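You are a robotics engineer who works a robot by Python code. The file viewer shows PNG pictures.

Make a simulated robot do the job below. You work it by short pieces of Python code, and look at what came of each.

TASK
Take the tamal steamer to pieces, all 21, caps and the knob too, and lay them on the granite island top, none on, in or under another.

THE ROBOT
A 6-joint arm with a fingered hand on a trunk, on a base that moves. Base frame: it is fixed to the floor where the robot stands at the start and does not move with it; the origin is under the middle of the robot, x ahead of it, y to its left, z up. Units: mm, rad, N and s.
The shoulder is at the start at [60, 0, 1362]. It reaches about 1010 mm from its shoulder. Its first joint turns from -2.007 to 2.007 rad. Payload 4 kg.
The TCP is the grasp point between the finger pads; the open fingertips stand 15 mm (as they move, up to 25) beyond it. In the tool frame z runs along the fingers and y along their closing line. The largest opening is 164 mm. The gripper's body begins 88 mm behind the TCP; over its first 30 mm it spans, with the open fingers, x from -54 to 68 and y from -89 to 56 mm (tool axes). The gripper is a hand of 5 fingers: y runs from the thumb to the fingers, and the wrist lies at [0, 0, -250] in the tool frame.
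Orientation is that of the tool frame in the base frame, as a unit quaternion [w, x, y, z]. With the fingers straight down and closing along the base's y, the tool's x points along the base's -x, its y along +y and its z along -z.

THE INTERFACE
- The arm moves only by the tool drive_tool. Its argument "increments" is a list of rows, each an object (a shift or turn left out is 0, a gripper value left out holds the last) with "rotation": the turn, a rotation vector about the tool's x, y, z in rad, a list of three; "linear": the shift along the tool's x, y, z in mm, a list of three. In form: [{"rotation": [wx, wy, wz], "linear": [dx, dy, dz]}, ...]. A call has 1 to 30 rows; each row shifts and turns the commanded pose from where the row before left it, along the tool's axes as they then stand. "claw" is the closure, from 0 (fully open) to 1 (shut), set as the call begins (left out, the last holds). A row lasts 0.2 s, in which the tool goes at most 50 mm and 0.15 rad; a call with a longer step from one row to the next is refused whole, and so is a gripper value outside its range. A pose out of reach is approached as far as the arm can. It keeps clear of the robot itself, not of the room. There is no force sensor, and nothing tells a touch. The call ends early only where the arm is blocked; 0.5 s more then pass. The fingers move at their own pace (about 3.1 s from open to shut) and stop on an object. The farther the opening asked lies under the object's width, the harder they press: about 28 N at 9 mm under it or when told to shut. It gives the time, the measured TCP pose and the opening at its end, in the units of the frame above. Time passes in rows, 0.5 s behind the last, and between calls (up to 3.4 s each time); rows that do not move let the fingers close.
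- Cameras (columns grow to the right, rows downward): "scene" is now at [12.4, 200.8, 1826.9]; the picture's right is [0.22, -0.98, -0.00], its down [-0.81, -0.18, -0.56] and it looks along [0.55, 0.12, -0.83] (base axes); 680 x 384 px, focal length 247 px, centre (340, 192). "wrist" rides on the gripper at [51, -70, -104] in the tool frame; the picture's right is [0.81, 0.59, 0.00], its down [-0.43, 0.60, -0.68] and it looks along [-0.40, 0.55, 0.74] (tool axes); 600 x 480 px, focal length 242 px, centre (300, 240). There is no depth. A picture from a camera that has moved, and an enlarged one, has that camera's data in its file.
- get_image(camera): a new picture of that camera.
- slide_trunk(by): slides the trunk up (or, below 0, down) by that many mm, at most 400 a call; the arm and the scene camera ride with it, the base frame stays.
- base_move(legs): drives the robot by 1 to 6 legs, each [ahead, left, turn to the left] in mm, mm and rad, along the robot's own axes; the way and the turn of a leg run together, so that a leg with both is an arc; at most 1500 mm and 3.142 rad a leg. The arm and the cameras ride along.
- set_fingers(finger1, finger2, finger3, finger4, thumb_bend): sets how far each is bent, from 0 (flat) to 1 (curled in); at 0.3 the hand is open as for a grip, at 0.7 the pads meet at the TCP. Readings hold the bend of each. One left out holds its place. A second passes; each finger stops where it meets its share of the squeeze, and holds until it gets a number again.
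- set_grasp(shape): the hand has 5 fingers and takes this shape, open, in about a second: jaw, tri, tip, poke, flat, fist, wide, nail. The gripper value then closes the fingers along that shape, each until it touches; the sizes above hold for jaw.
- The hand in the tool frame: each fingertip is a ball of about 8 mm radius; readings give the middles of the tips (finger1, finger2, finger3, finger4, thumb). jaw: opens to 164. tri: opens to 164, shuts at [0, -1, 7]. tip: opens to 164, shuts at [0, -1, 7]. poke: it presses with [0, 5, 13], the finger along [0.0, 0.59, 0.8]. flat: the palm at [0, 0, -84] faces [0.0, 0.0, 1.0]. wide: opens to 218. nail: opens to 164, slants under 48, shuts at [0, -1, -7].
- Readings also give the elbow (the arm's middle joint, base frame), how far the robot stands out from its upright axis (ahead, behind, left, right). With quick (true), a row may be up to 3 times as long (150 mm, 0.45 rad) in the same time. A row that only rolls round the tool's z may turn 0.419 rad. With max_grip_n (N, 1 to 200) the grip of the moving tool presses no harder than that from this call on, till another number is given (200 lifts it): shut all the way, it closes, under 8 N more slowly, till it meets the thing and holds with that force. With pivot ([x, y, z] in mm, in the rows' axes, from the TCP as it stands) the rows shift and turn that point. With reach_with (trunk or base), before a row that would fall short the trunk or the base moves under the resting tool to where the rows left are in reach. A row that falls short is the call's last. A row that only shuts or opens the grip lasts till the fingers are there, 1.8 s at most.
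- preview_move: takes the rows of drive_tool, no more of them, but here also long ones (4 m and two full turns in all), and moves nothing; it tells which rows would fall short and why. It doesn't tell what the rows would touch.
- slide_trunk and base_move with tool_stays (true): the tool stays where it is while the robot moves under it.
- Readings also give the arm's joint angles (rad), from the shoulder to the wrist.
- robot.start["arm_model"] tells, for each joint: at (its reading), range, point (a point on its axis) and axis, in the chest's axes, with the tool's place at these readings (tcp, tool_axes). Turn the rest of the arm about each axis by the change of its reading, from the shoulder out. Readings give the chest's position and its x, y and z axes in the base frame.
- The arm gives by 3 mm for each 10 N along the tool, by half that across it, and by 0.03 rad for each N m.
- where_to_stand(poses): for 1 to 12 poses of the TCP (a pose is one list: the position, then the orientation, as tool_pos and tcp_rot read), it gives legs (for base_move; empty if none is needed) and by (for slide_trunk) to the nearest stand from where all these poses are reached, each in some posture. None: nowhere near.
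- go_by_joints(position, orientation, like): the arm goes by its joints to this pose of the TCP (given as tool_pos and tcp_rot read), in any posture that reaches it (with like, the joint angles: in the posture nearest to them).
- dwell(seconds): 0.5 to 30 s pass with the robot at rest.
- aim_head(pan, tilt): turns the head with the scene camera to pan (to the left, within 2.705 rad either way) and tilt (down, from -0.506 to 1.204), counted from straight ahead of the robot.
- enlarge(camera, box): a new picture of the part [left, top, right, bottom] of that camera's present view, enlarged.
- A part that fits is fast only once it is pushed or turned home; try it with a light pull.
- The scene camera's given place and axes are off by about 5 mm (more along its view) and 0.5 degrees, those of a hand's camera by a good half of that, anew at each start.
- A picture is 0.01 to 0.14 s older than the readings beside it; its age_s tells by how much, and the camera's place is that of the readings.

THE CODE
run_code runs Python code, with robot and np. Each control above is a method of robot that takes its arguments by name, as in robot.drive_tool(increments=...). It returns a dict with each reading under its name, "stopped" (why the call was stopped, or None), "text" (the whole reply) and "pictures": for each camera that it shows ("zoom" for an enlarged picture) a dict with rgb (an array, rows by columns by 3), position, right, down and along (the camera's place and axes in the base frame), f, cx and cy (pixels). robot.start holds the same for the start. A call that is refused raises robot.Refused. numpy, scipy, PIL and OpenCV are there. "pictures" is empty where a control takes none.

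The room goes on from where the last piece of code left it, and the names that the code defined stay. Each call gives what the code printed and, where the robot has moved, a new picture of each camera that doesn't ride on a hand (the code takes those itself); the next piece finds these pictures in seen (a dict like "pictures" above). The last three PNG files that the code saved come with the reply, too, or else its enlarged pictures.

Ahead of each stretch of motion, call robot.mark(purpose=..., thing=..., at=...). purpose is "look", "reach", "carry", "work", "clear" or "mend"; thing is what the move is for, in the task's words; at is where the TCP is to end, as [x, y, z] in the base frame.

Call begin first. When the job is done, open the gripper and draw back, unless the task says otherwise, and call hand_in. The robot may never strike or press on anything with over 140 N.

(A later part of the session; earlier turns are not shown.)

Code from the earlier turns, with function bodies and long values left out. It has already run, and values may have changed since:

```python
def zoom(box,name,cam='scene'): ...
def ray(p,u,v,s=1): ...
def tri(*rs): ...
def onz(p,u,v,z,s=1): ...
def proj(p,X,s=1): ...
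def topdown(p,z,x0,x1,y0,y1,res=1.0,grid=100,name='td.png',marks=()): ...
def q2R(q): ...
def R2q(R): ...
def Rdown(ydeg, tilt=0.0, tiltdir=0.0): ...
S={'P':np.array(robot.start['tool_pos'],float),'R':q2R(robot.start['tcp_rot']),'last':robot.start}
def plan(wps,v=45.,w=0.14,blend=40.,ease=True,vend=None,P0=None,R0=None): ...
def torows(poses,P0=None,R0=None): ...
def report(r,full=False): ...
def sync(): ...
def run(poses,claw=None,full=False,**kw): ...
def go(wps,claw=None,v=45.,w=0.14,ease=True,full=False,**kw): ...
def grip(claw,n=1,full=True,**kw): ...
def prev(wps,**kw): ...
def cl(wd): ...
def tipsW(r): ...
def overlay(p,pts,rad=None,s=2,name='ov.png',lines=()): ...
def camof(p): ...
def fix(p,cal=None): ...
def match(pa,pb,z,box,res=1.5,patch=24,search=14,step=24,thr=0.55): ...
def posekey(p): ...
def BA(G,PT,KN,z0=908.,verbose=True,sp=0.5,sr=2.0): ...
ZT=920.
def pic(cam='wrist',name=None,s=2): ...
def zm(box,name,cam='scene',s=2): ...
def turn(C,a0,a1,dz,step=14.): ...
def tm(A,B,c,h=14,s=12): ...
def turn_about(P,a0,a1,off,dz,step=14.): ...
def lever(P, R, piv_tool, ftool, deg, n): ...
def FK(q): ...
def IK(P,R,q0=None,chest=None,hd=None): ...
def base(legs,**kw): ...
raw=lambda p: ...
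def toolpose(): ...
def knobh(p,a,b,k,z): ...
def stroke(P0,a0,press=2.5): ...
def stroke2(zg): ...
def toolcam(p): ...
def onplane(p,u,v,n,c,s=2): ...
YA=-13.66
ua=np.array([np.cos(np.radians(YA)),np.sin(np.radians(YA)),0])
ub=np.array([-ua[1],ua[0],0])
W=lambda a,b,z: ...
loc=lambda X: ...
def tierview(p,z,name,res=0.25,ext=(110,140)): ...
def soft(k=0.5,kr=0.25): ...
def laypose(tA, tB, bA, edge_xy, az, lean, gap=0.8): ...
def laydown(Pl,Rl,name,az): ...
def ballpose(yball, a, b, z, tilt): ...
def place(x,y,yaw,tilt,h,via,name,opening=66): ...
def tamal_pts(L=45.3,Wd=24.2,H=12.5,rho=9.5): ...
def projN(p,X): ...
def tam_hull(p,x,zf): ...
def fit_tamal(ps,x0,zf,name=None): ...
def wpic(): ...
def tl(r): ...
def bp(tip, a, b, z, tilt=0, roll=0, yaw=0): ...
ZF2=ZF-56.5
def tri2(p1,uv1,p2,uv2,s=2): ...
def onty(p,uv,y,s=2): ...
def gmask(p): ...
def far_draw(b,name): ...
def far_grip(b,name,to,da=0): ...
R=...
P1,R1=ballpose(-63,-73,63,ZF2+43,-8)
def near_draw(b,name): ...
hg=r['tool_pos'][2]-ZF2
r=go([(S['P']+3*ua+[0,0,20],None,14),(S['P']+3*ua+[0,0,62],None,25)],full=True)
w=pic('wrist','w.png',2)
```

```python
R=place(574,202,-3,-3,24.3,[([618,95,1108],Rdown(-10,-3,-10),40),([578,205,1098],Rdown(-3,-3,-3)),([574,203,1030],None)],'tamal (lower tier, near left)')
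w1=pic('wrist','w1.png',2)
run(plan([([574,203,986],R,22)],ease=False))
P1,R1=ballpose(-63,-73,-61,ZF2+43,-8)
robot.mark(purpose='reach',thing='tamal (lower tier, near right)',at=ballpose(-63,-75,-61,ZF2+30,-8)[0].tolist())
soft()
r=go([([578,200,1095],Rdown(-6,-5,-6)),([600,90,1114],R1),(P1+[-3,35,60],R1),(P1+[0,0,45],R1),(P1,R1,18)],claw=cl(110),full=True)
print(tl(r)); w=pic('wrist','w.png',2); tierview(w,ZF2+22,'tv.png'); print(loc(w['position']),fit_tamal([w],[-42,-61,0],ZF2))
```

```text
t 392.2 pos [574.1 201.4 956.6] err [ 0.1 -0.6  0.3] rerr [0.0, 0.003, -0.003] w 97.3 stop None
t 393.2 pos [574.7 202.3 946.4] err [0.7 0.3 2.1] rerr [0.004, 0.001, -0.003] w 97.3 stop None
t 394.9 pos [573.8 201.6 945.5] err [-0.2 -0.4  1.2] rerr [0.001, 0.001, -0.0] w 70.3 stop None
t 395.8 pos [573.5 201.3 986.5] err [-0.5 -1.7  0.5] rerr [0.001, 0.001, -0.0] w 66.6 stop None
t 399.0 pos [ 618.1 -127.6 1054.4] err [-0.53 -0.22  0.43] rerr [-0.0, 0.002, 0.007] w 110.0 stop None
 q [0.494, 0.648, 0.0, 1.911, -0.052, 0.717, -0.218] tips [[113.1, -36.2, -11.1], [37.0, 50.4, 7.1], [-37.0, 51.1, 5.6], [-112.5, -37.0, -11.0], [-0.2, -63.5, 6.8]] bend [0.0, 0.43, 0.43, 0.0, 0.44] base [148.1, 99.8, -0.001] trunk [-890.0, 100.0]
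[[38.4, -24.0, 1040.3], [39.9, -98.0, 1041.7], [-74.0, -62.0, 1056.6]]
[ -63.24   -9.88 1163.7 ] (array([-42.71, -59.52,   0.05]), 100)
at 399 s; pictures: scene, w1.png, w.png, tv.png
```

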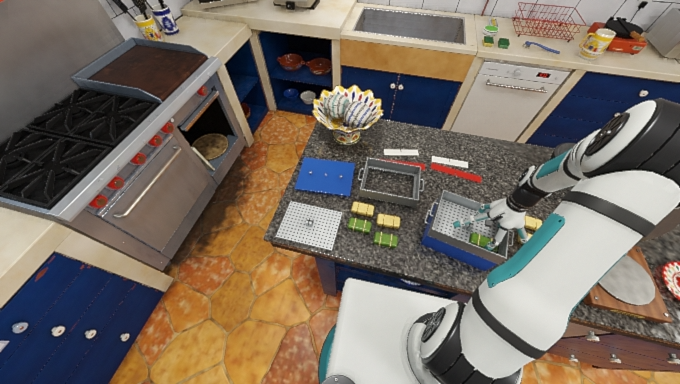

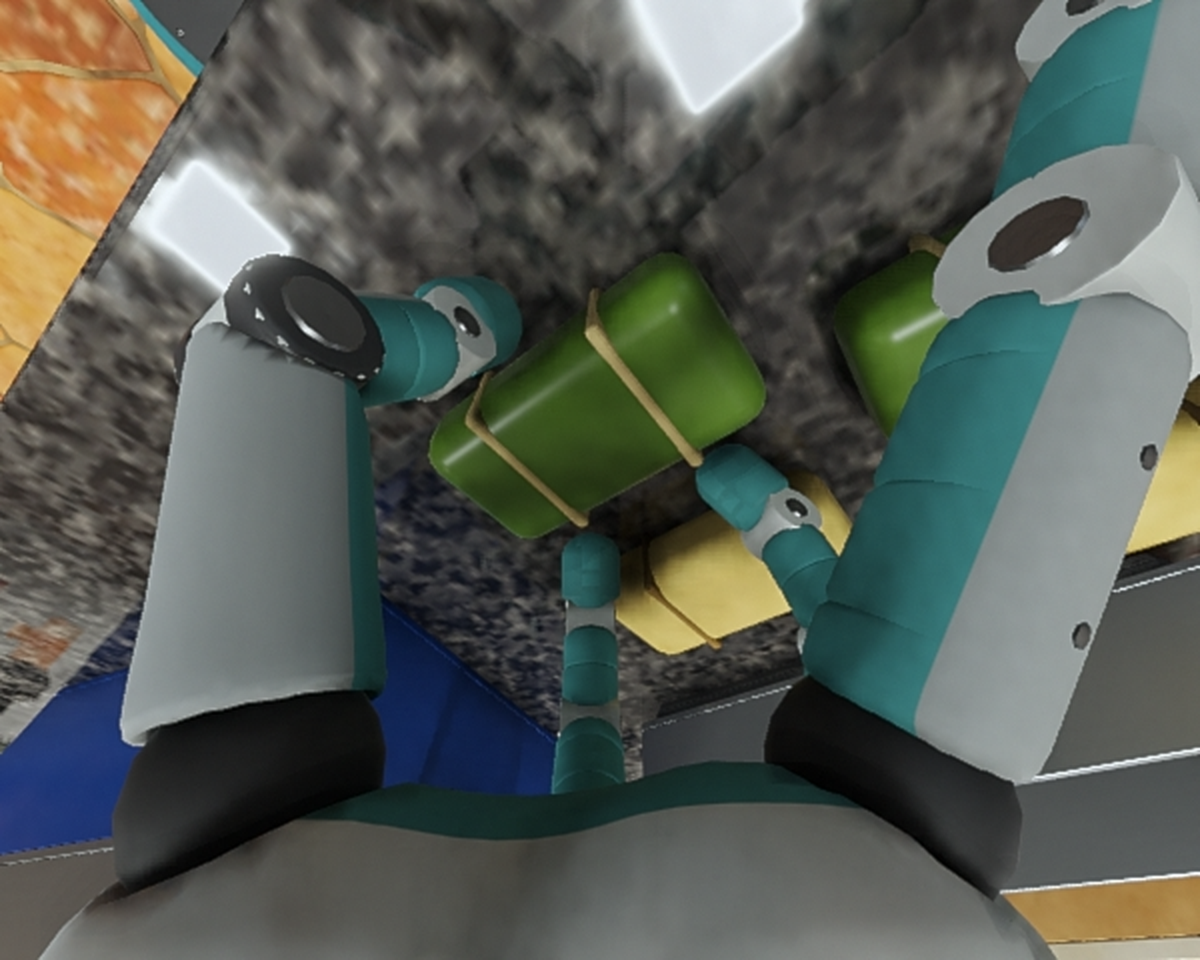

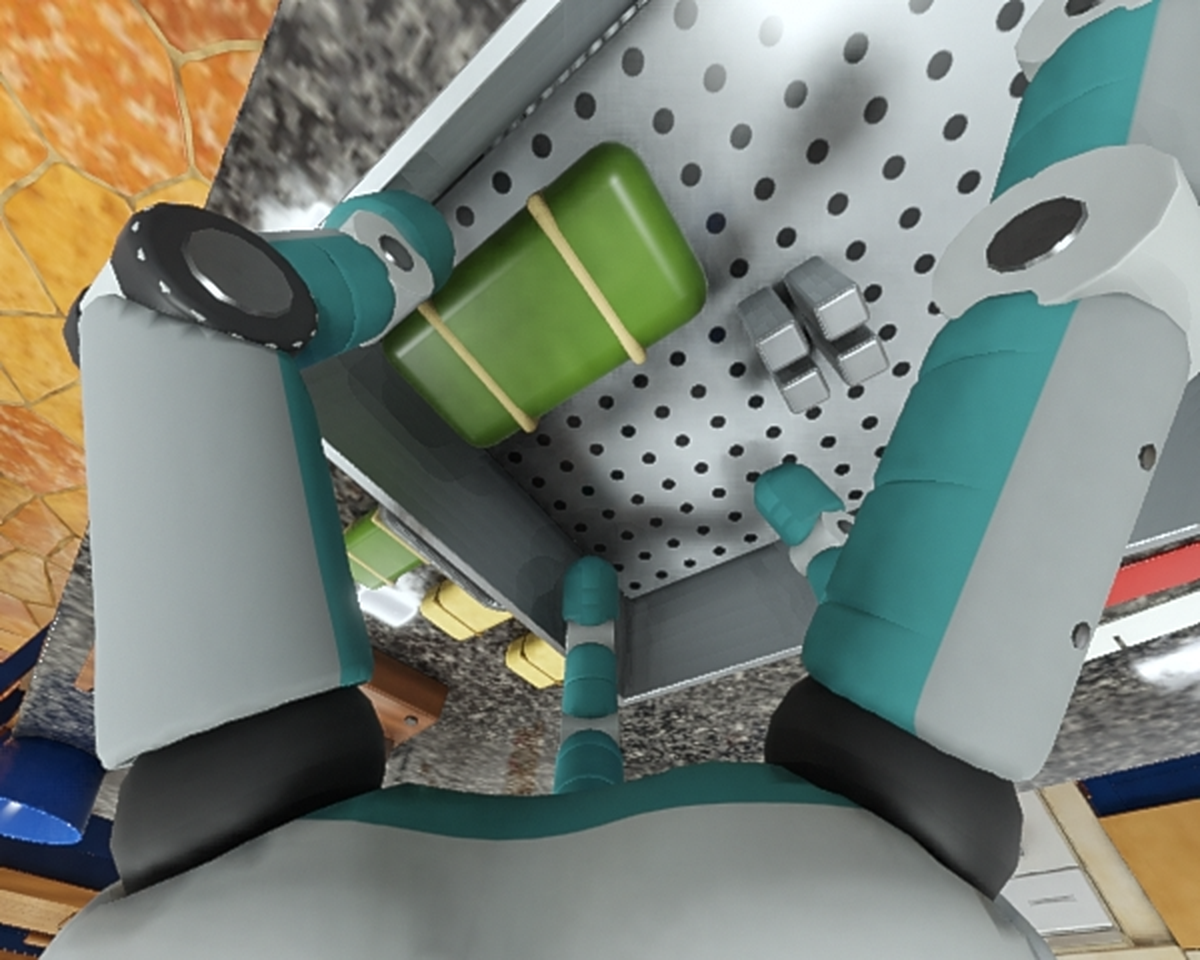

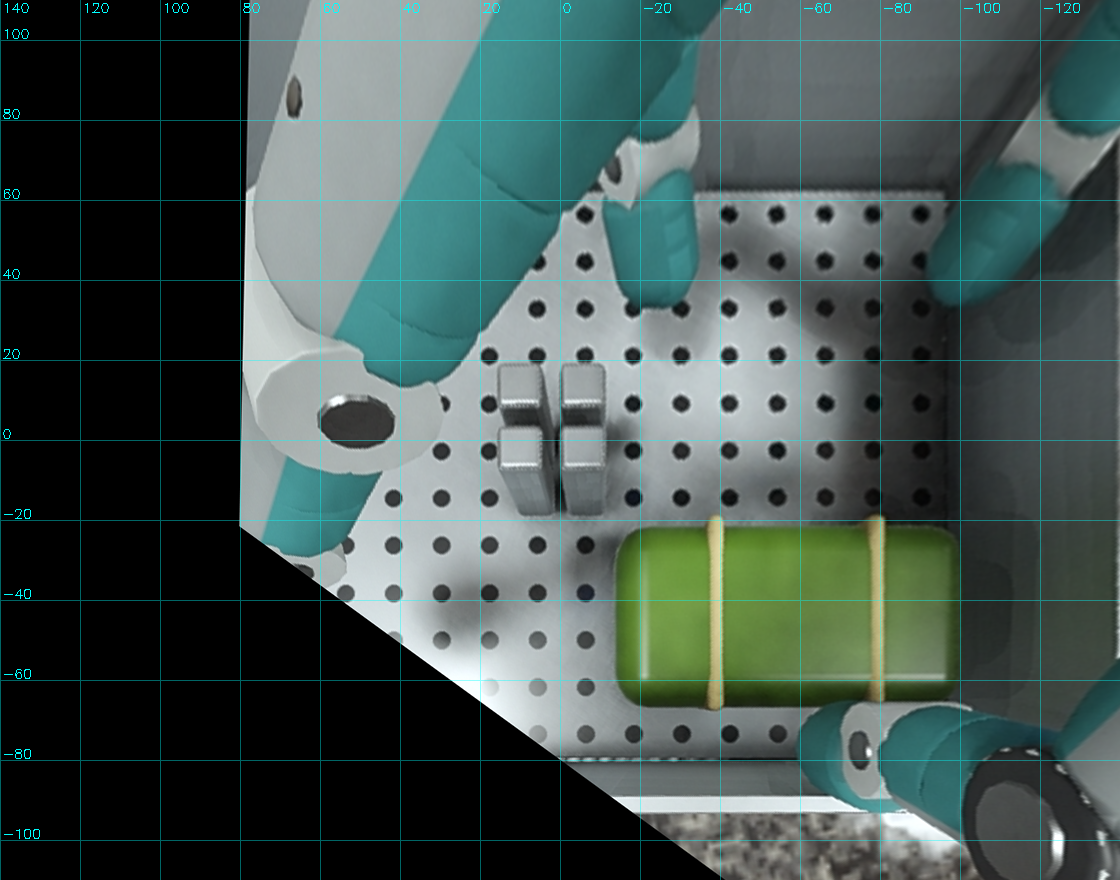

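```python
soft(0.6,0.3)
robot.mark(purpose='work',thing='tamal (lower tier, near right)',at=W(-19,-62,ZF2+24).tolist())
r=run([ballpose(-63,a,b,ZF2+z,-8) for a,b,z in [(-75,-58.5,37),(-76.2,-56.5,32),(-76.2,-56,28.7)]]); print(tl(r))
if abs(r['tool_pos'][2]-S['P'][2])<2.5 and tl(r)[2][0]<-73:
    P0=loc(S['P'])
    rows=[(W(P0[0]+(-19-P0[0])*s,-56-6*v,P0[2]+(ZF2+24-P0[2])*u),Rdown(YA,-8+5*t,YA)) for s,u,t,v in [(0.1,.3,.15,.45),(.3,.7,.4,.8),(.6,1,.7,1),(.85,1,.9,1),(1,1,1,1)]]
    r=run(rows,claw=cl(64),full=True); print(tl(r))
w=pic('wrist','w.png',2); tierview(w,ZF2+22,'tv.png')
```

```text
t 399.9 pos [ 616.2 -121.3 1042.1] err [-0.5   0.46  2.43] rerr [-0.002, 0.0, 0.006] w 110.0 stop None
[[35.2, -18.4, 1028.0], [36.5, -92.4, 1029.5], [-77.4, -56.2, 1044.2]]
t 401.4 pos [ 610.9 -127.4 1039.5] err [ 1.5  -1.24  2.  ] rerr [-0.003, -0.001, 0.0] w 68.5 stop None
 q [0.511, 0.632, 0.0, 2.002, -0.03, 0.555, -0.246] tips [[105.5, -34.0, -3.9], [20.7, 28.4, 4.0], [-20.8, 27.7, 4.1], [-104.7, -34.3, -3.4], [0.1, -39.7, 4.5]] bend [0.13, 0.57, 0.57, 0.13, 0.52] base [148.1, 99.8, -0.001] trunk [-890.0, 100.0]
[[10.9, -42.2, 1034.0], [10.2, -83.7, 1034.1], [-57.1, -62.8, 1037.0]]
at 401 s; pictures: scene, w.png, tv.png
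```

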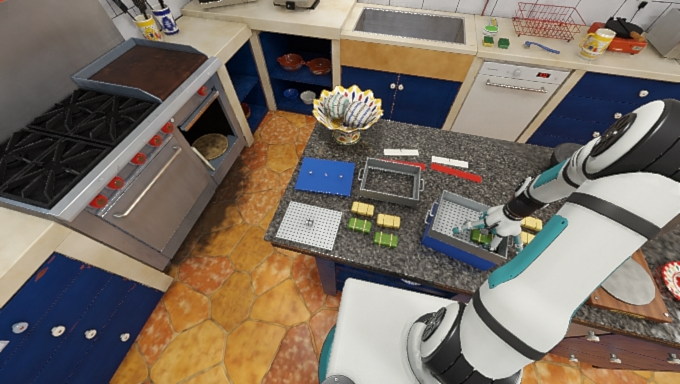

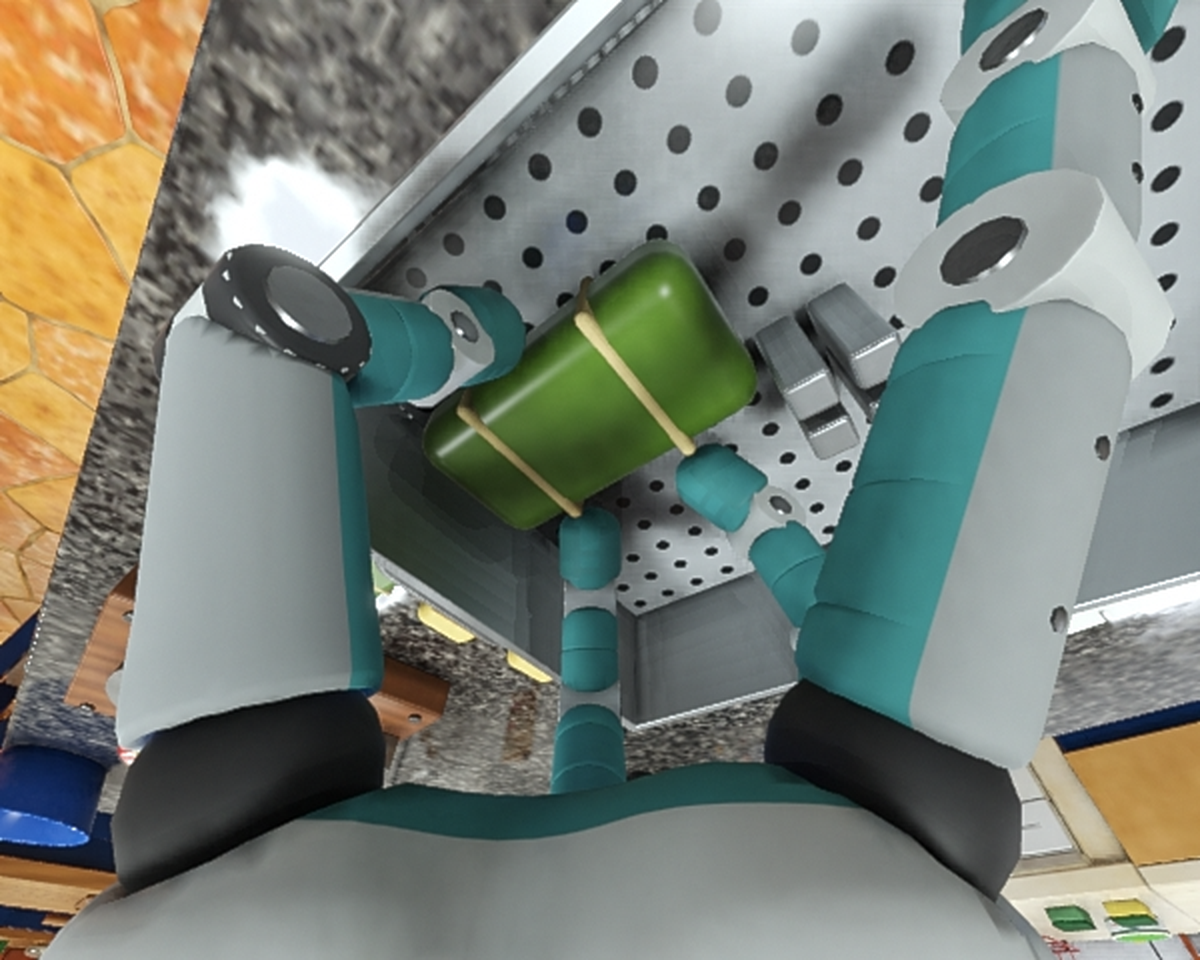

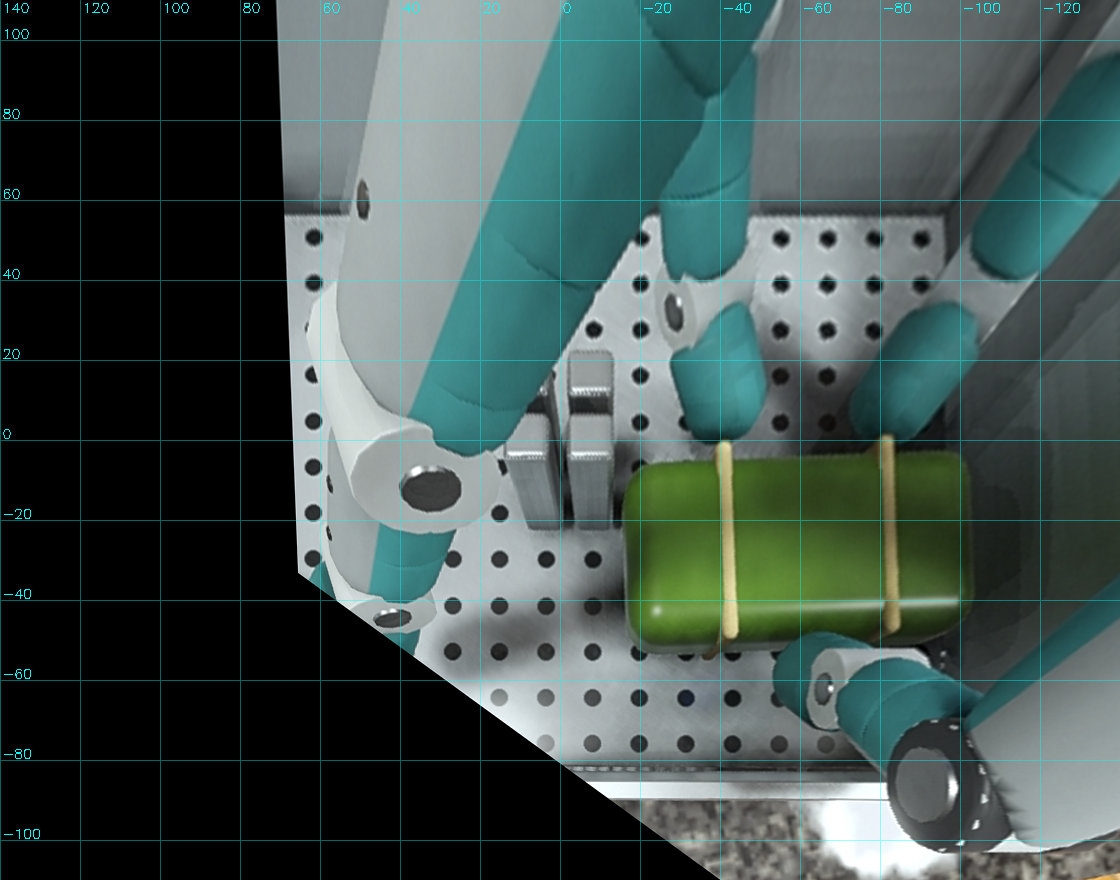

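```python
r=run([(S['P']+[0,0,-1.5],S['R'])]) if False else None
r=robot.set_fingers(finger1=0.0,finger4=0.0,finger2=0.68,finger3=0.68,thumb_bend=0.68); report(r,True); print(tl(r))
hg=r['tool_pos'][2]-ZF2; print('h',hg)
robot.mark(purpose='carry',thing='tamal (lower tier, near right)',at=[536,312,ZT+hg])
r=go([(S['P']+2*ua-1*ub+[0,0,20],None,14),(S['P']+3*ua+[0,0,62],None,25)],full=True)
w=pic('wrist','w.png',2)
```

```text
t 402.6 pos [ 610.3 -127.2 1040.8] err [ 0.9  -1.04  3.3 ] rerr [-0.004, -0.003, 0.0] w 96.2 stop None
 q [0.51, 0.63, 0.0, 2.0, -0.03, 0.557, -0.246] tips [[108.0, -36.0, -9.3], [17.5, 23.0, 7.5], [-17.7, 23.7, 8.2], [-107.7, -35.1, -8.0], [0.4, -34.7, 10.8]] bend [0.09, 0.6, 0.59, 0.1, 0.61] base [148.1, 99.8, -0.001] trunk [-890.0, 100.0]
[[4.7, -45.3, 1032.2], [5.4, -80.5, 1031.5], [-53.1, -62.4, 1031.7]]
h 27.299999999999955
t 404.1 pos [ 612.9 -127.2 1101.5] err [ 0.59 -0.33  2.  ] rerr [-0.002, -0.002, -0.003] w 96.5 stop None
 q [0.508, 0.496, 0.0, 2.014, -0.024, 0.679, -0.25] tips [[109.8, -36.7, -9.3], [17.5, 24.1, 7.8], [-17.7, 23.7, 8.2], [-109.1, -35.7, -8.6], [0.4, -34.7, 10.8]] bend [0.09, 0.6, 0.59, 0.1, 0.61] base [148.1, 99.8, -0.001] trunk [-890.0, 100.0]
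at 404 s; pictures: scene, w.png
```

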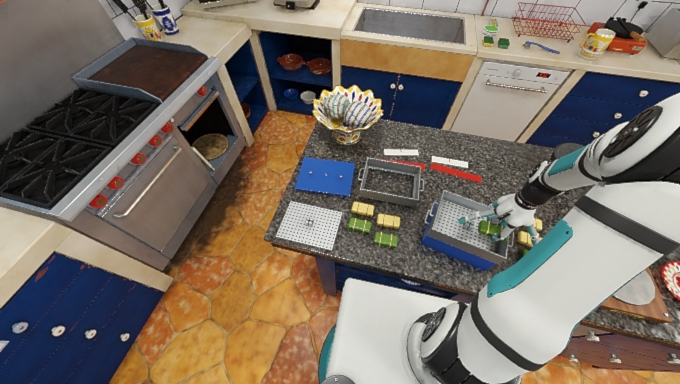

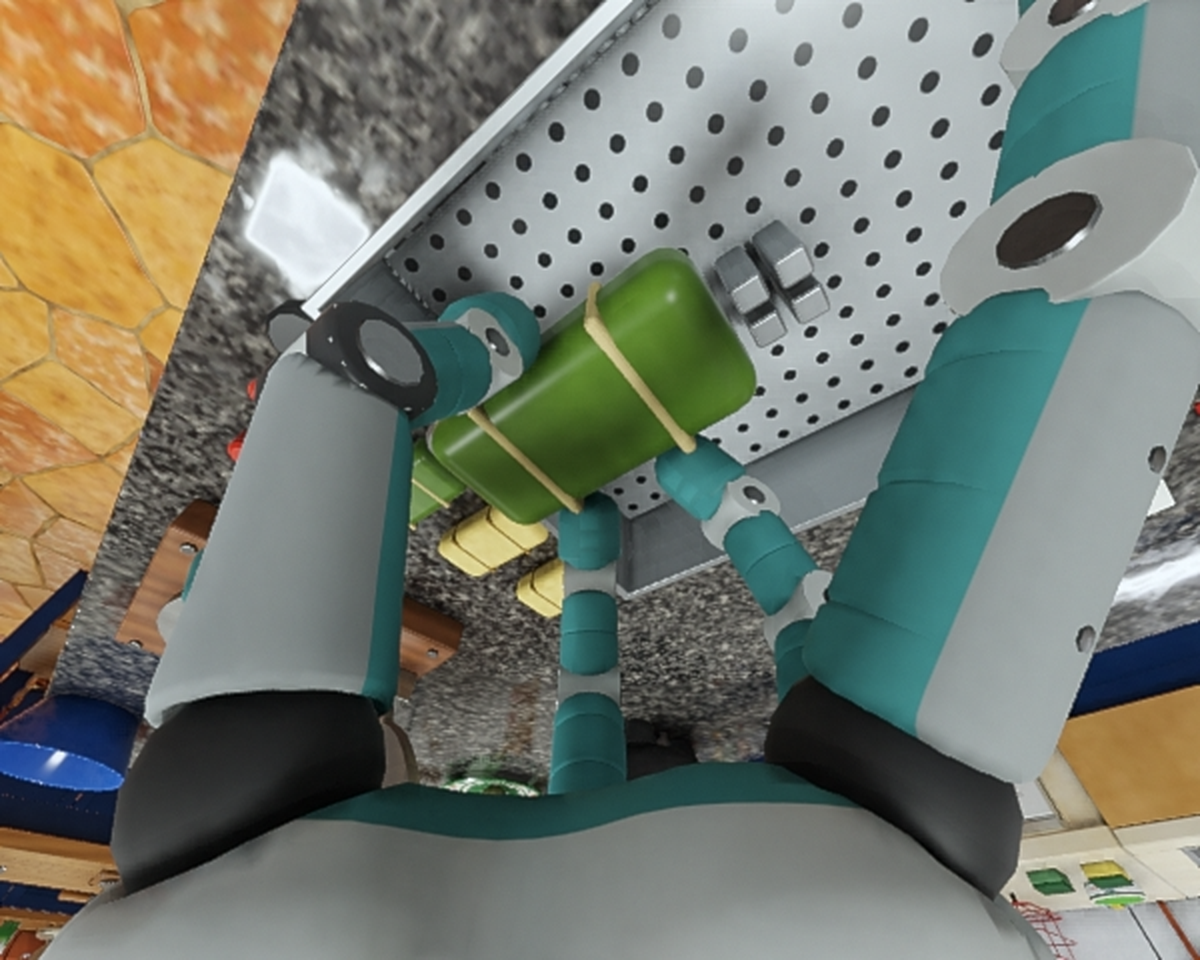

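```python
R=place(539,312,-3,-3,25.8,[([600,0,1106],Rdown(-11,-3,-11),40),([565,200,1095],Rdown(-5,-3,-5))],'tamal (lower tier, near right)',opening=68)
w1=pic('wrist','w1.png',2)
run(plan([([539,312,992],R,22)],ease=False))
Rp=Rdown(YA-9)
robot.mark(purpose='reach',thing='perforated plate of the lower tier',at=W(2,0,ZF2+23).tolist())
r=robot.set_grasp(shape='jaw'); report(r)
soft()
r=go([([570,210,1095],Rdown(-10)),(W(-5,70,1112),Rp),(W(2,0,1105),Rp,30),(W(2,0,ZF2+52),Rp,20)],claw=cl(50),full=True)
w=pic('wrist','w.png',2); tierview(w,ZF2+29,'tv.png'); print(loc(np.array(r['tool_pos'])))
```

```text
t 407.5 pos [539.2 314.4 957.6] err [ 0.2  2.4 -0.2] rerr [0.0, 0.003, 0.003] w 96.5 stop None
t 408.3 pos [539.4 312.7 948.3] err [0.4 0.7 2.5] rerr [0.002, 0.001, 0.003] w 96.5 stop None
t 410.0 pos [539.8 311.6 946.2] err [ 0.8 -0.4  0.4] rerr [0.002, 0.001, 0.003] w 75.6 stop None
t 411.2 pos [538.6 312.4 993.1] err [-0.4  0.4  1.1] rerr [0.002, 0.001, 0.003] w 68.0 stop None
t 412.1 pos [538.5 312.5 992.8] err [-0.5  0.5  0.8] rerr [0.0, 0.003, 0.003] w 156.5 stop None
t 415.6 pos [ 643.9  -72.4 1065.1] err [-0.54 -1.53 -0.4 ] rerr [0.001, -0.002, 0.003] w 50.1 stop None
 q [0.382, 0.56, 0.0, 2.032, 0.002, 0.55, 0.009] tips [[30.7, -9.9, 6.0], [18.8, 25.9, 6.5], [-19.2, 26.2, 5.6], [-30.3, -9.9, 7.9], [0.1, -33.2, 6.6]] bend [0.58, 0.58, 0.58, 0.58, 0.58] base [148.1, 99.8, -0.001] trunk [-890.0, 100.0]
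[   1.83   -1.61 1065.1 ]
at 416 s; pictures: scene, w1.png, w.png, tv.png
```

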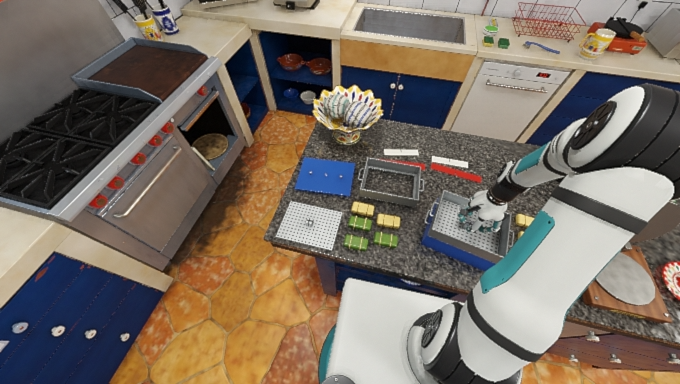

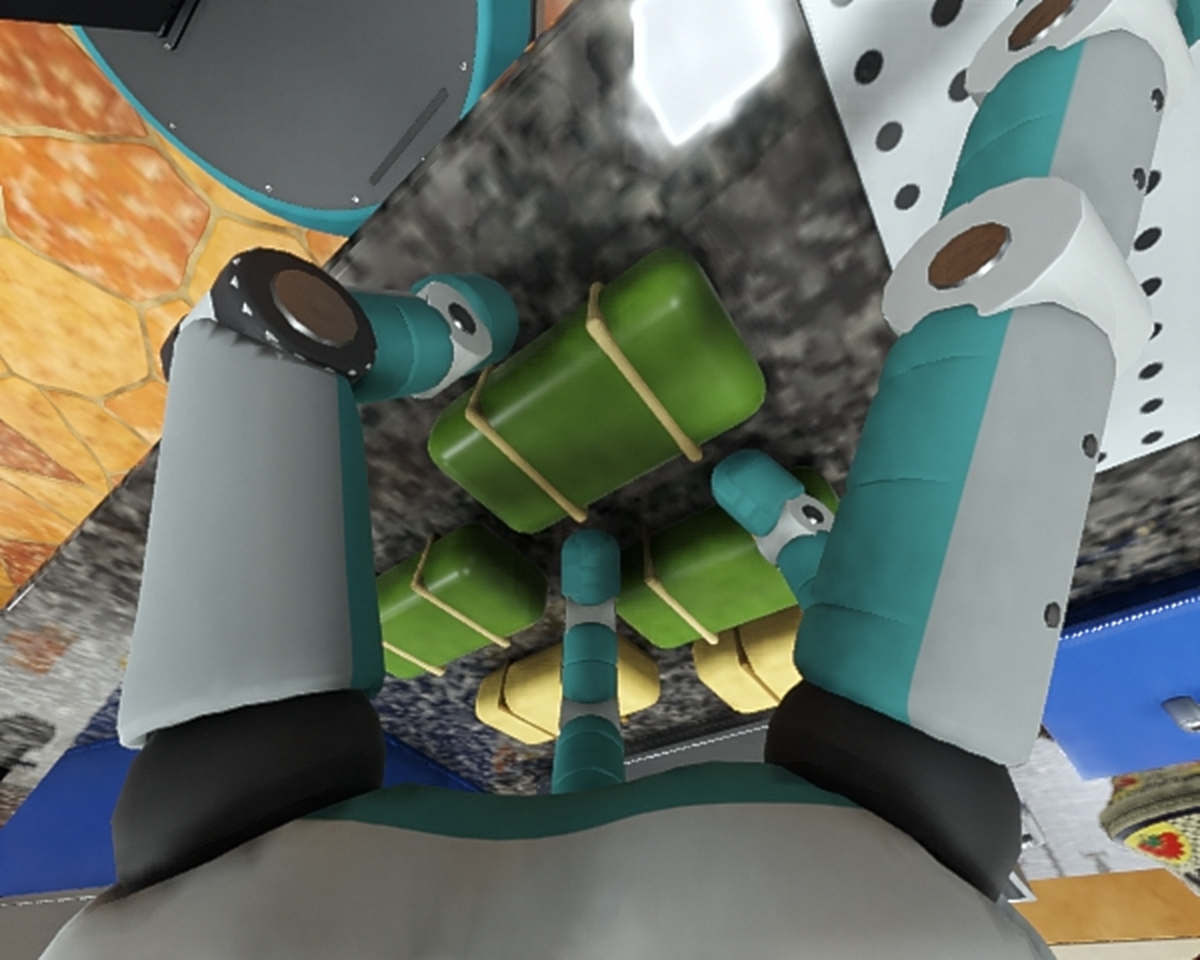

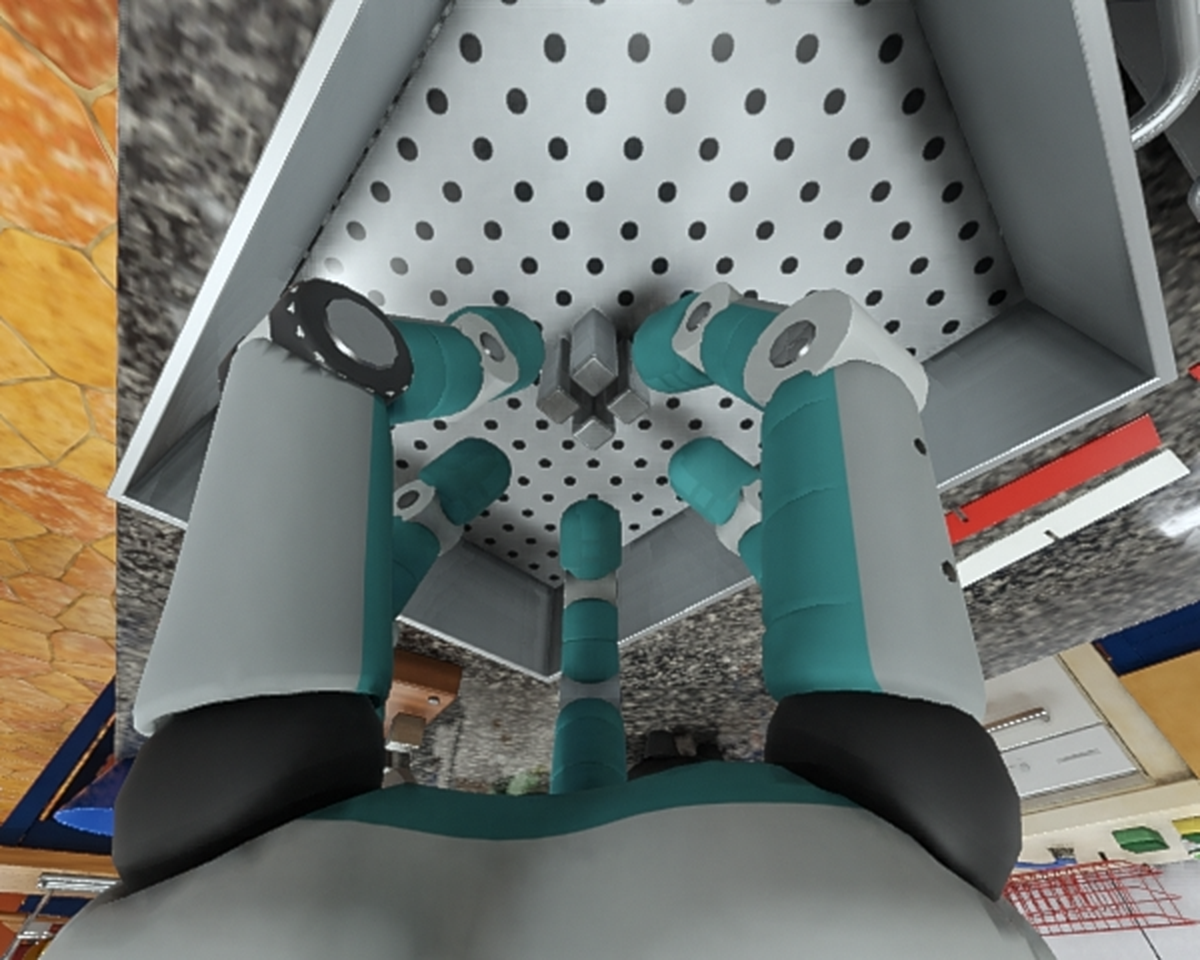

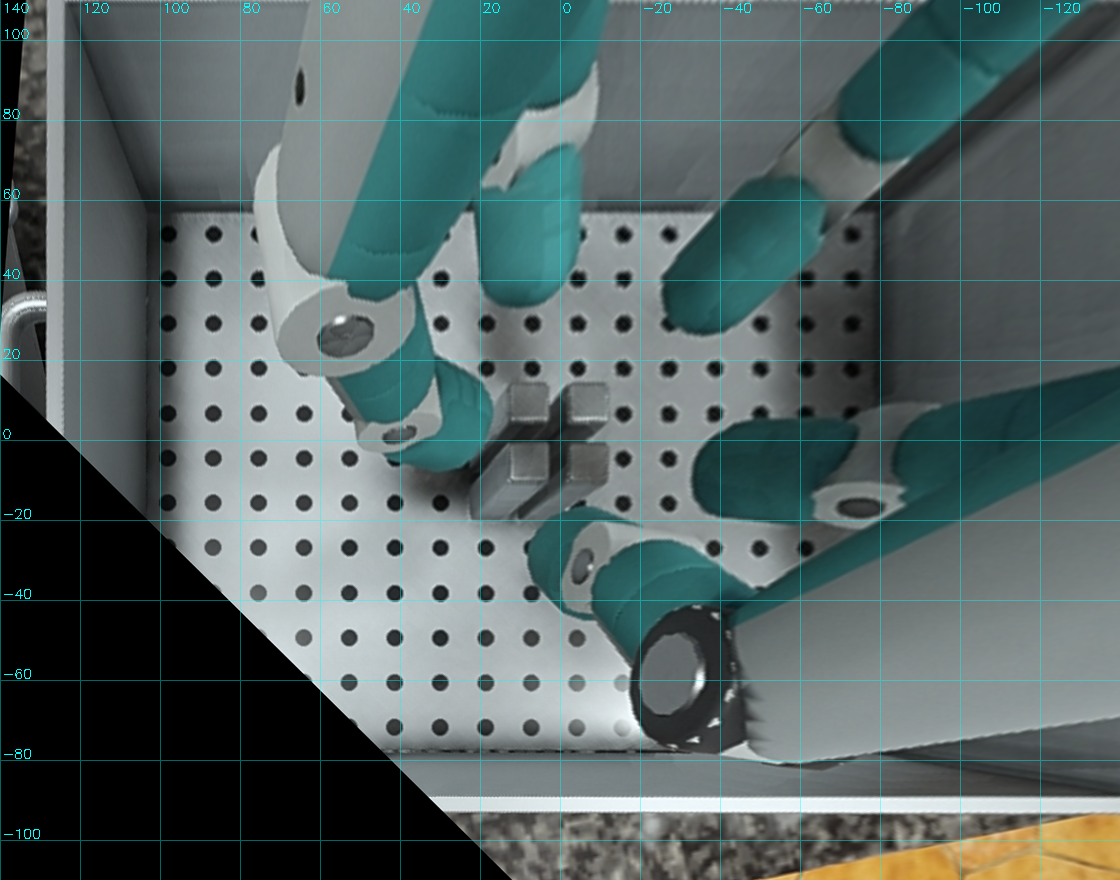

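```python
soft(0.7,0.3)
r=go([(W(1,2.2,ZF2+34),Rp,12),(W(1,2.2,ZF2+23),Rp,8)])
r=grip(1.0,max_grip_n=8); print(loc(np.array(r['tool_pos']))); hp=r['tool_pos'][2]-ZF2
PC=W(197,28,0)
robot.mark(purpose='carry',thing='perforated plate of the lower tier',at=[PC[0],PC[1],ZT+26])
r=go([(S['P']+[0,0,20],None,8),(S['P']+[0,0,50],None,14),(S['P']+[0,0,78],None,20)],full=True)
w=pic('wrist','w.png',2); p=zm([400,135,580,275],'z.png'); print(hp,PC)
```

```text
t 416.9 pos [ 644.   -69.1 1036.6] err [ 0.01 -0.6   0.1 ] rerr [0.001, -0.002, 0.003] w 50.1 stop None
t 418.4 pos [ 644.1  -69.3 1037. ] err [ 0.11 -0.8   0.5 ] rerr [-0.001, -0.003, 0.003] w 24.7 stop None
 q [0.375, 0.625, 0.0, 2.025, 0.002, 0.49, 0.016] tips [[17.7, -5.9, 6.9], [12.0, 17.1, 7.4], [-15.8, 19.6, 6.1], [-21.2, -6.5, 6.4], [0.9, -19.1, 6.6]] bend [0.65, 0.64, 0.62, 0.63, 0.64] base [148.1, 99.8, -0.001] trunk [-890.0, 100.0]
[   1.29    1.45 1037.  ]
t 420.4 pos [ 645.4  -69.9 1116.1] err [ 1.41 -1.4   1.6 ] rerr [-0.001, -0.003, 0.003] w 24.1 stop None
 q [0.377, 0.447, 0.0, 2.04, 0.002, 0.649, 0.014] tips [[17.1, -6.4, 5.6], [12.0, 17.1, 7.4], [-14.0, 19.1, 6.3], [-20.3, -6.1, 7.4], [0.9, -19.1, 6.6]] bend [0.65, 0.64, 0.63, 0.64, 0.65] base [148.1, 99.8, -0.001] trunk [-890.0, 100.0]
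23.5 [840.54 -89.72   0.  ]
at 420 s; pictures: scene, w.png, z.png
```

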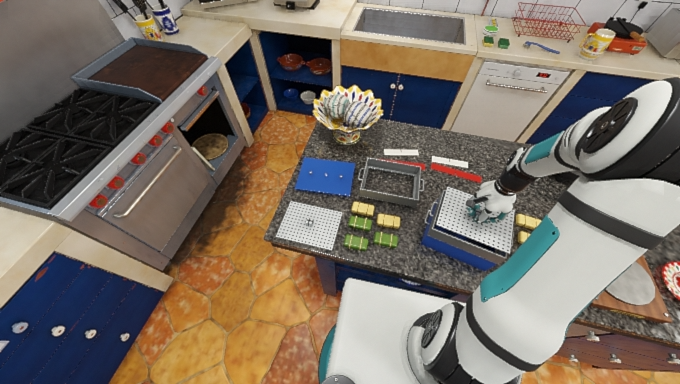

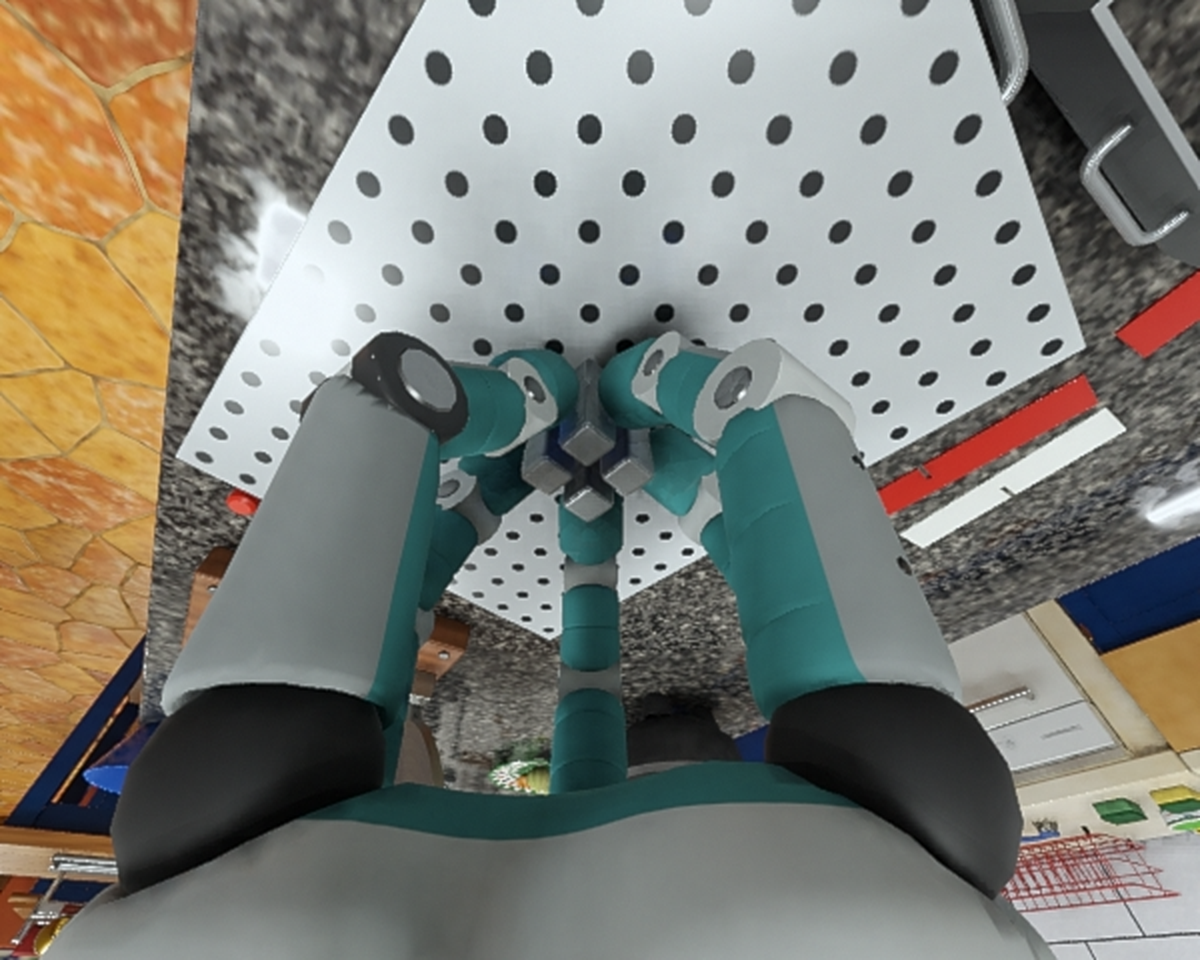

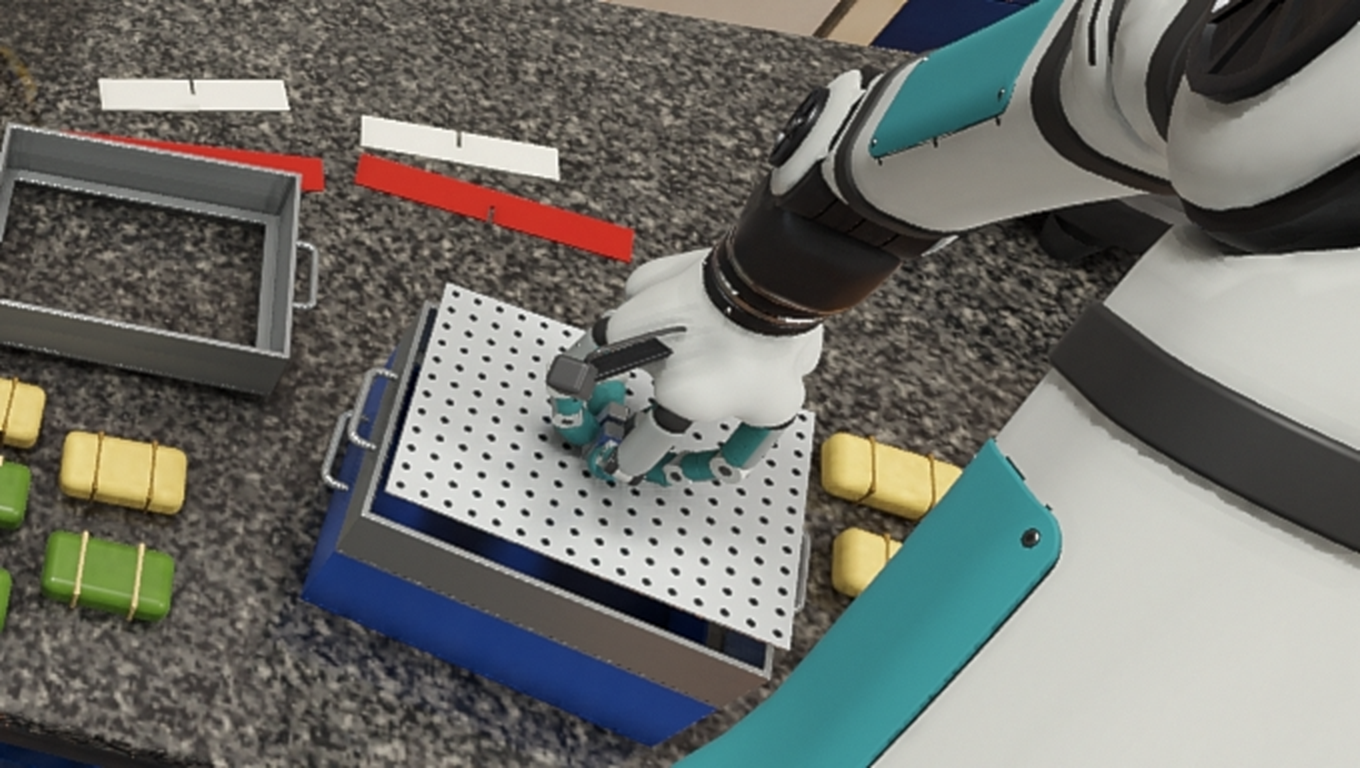

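```python
e=[loc(onz(p,u,v,ZT+2,2)) for u,v in [(356,185),(631,261)]]; print(e)
print('plate corners',[loc(onz(w,u,v,1116.1-23.5,2)).round(1) for u,v in [(176,458),(1085,347),(553,640)]])
am=(min(e[0][0],e[1][0])+92)/2; print(am)
soft()
r=go([(W(am-1,26,1116),Rp,35),(W(am-1,28,1040),Rp,32),(W(am-1,28,ZT+42),Rp,22)],full=True)
w=pic('wrist','w.png',2); p=zm([400,135,580,275],'z.png')
```

```text
[array([300.3 , 177.42, 922.  ]), array([319.13, -47.28, 922.  ])]
plate corners [array([ -81.5, -106. , 1092.6]), array([  82.3,  114.1, 1092.6]), array([  83.1, -106.9, 1092.6])]
196.1503874357814
t 423.6 pos [839.2 -89.3 961.5] err [ 0.46 -0.02 -0.5 ] rerr [-0.001, -0.003, 0.003] w 23.8 stop None
 q [0.297, 1.154, 0.0, 1.196, 0.002, 0.787, 0.096] tips [[17.1, -6.4, 5.6], [12.0, 17.1, 7.4], [-14.0, 19.1, 6.3], [-20.3, -6.1, 7.4], [0.9, -19.1, 6.6]] bend [0.65, 0.64, 0.63, 0.64, 0.65] base [148.1, 99.8, -0.001] trunk [-890.0, 100.0]
at 424 s; pictures: scene, w.png, z.png
```

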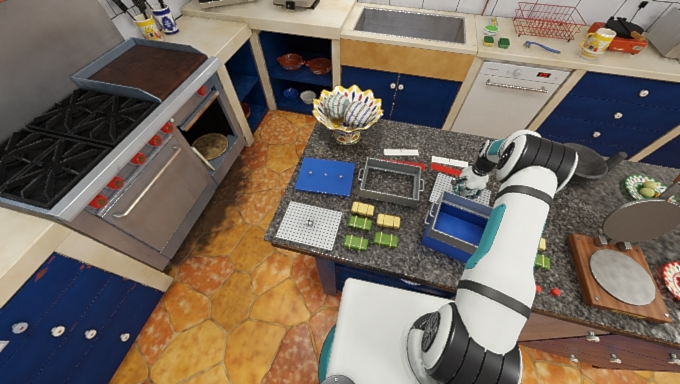

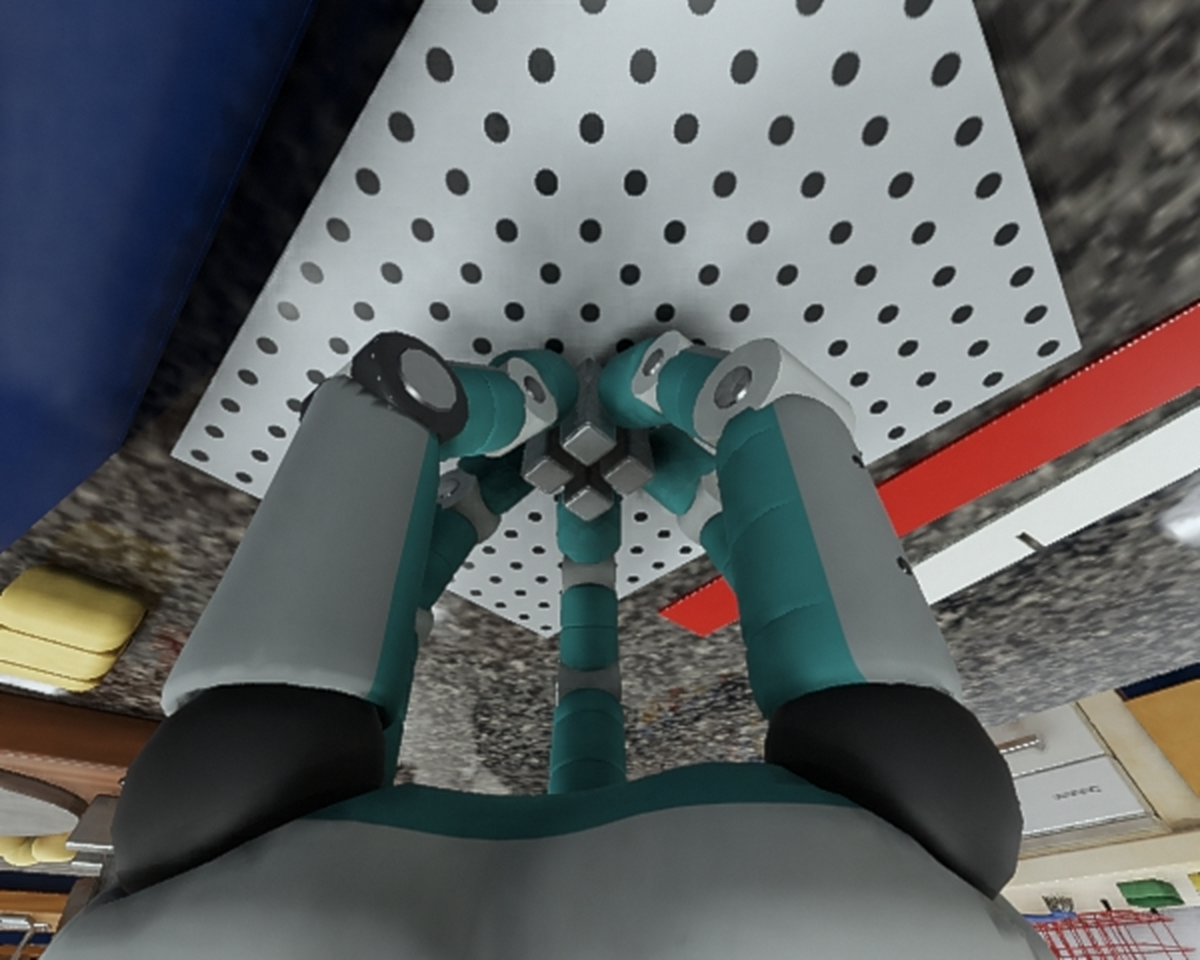

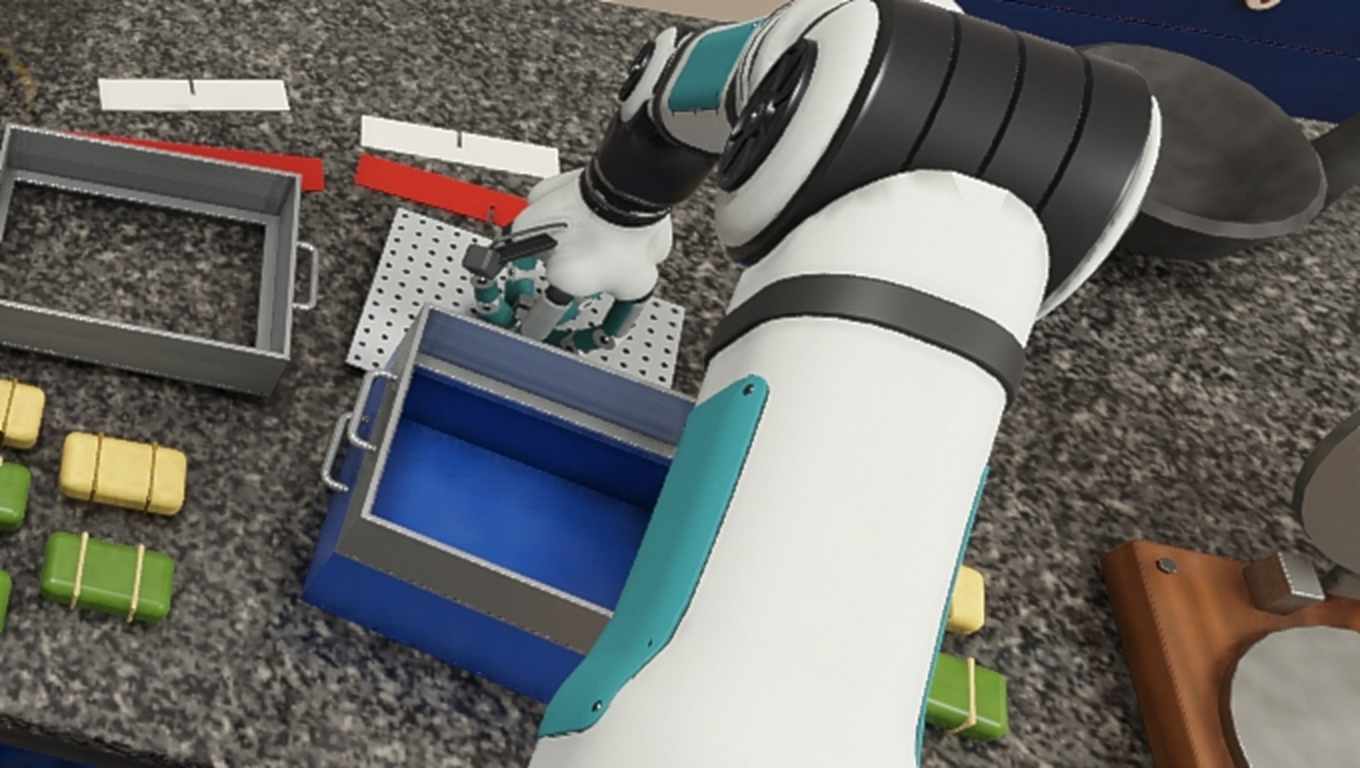

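```python
soft(0.6,0.3)
r=go([(W(am-1,28,ZT+31),Rp,9),(W(am-1,28,ZT+25.3),Rp,5)])
robot.mark(purpose='clear',thing='perforated plate of the lower tier',at=W(am-1,28,ZT+75).tolist())
r=grip(cl(54),full=True)
w=pic('wrist','w.png',2)
```

```text
t 424.4 pos [839.2 -91.4 948.2] err [ 0.46 -2.12  2.9 ] rerr [0.0, 0.0, -0.006] w 23.8 stop None
t 426.1 pos [838.9 -89.  944.6] err [ 0.16  0.28 -0.7 ] rerr [0.0, 0.0, -0.006] w 53.2 stop None
 q [0.295, 1.189, 0.0, 1.173, 0.0, 0.777, 0.105] tips [[33.1, -10.8, 6.9], [21.5, 27.1, 7.2], [-21.9, 29.6, 6.4], [-33.2, -10.9, 7.1], [0.9, -34.6, 6.9]] bend [0.57, 0.57, 0.56, 0.57, 0.57] base [148.1, 99.8, -0.001] trunk [-890.0, 100.0]
at 426 s; pictures: scene, w.png
```

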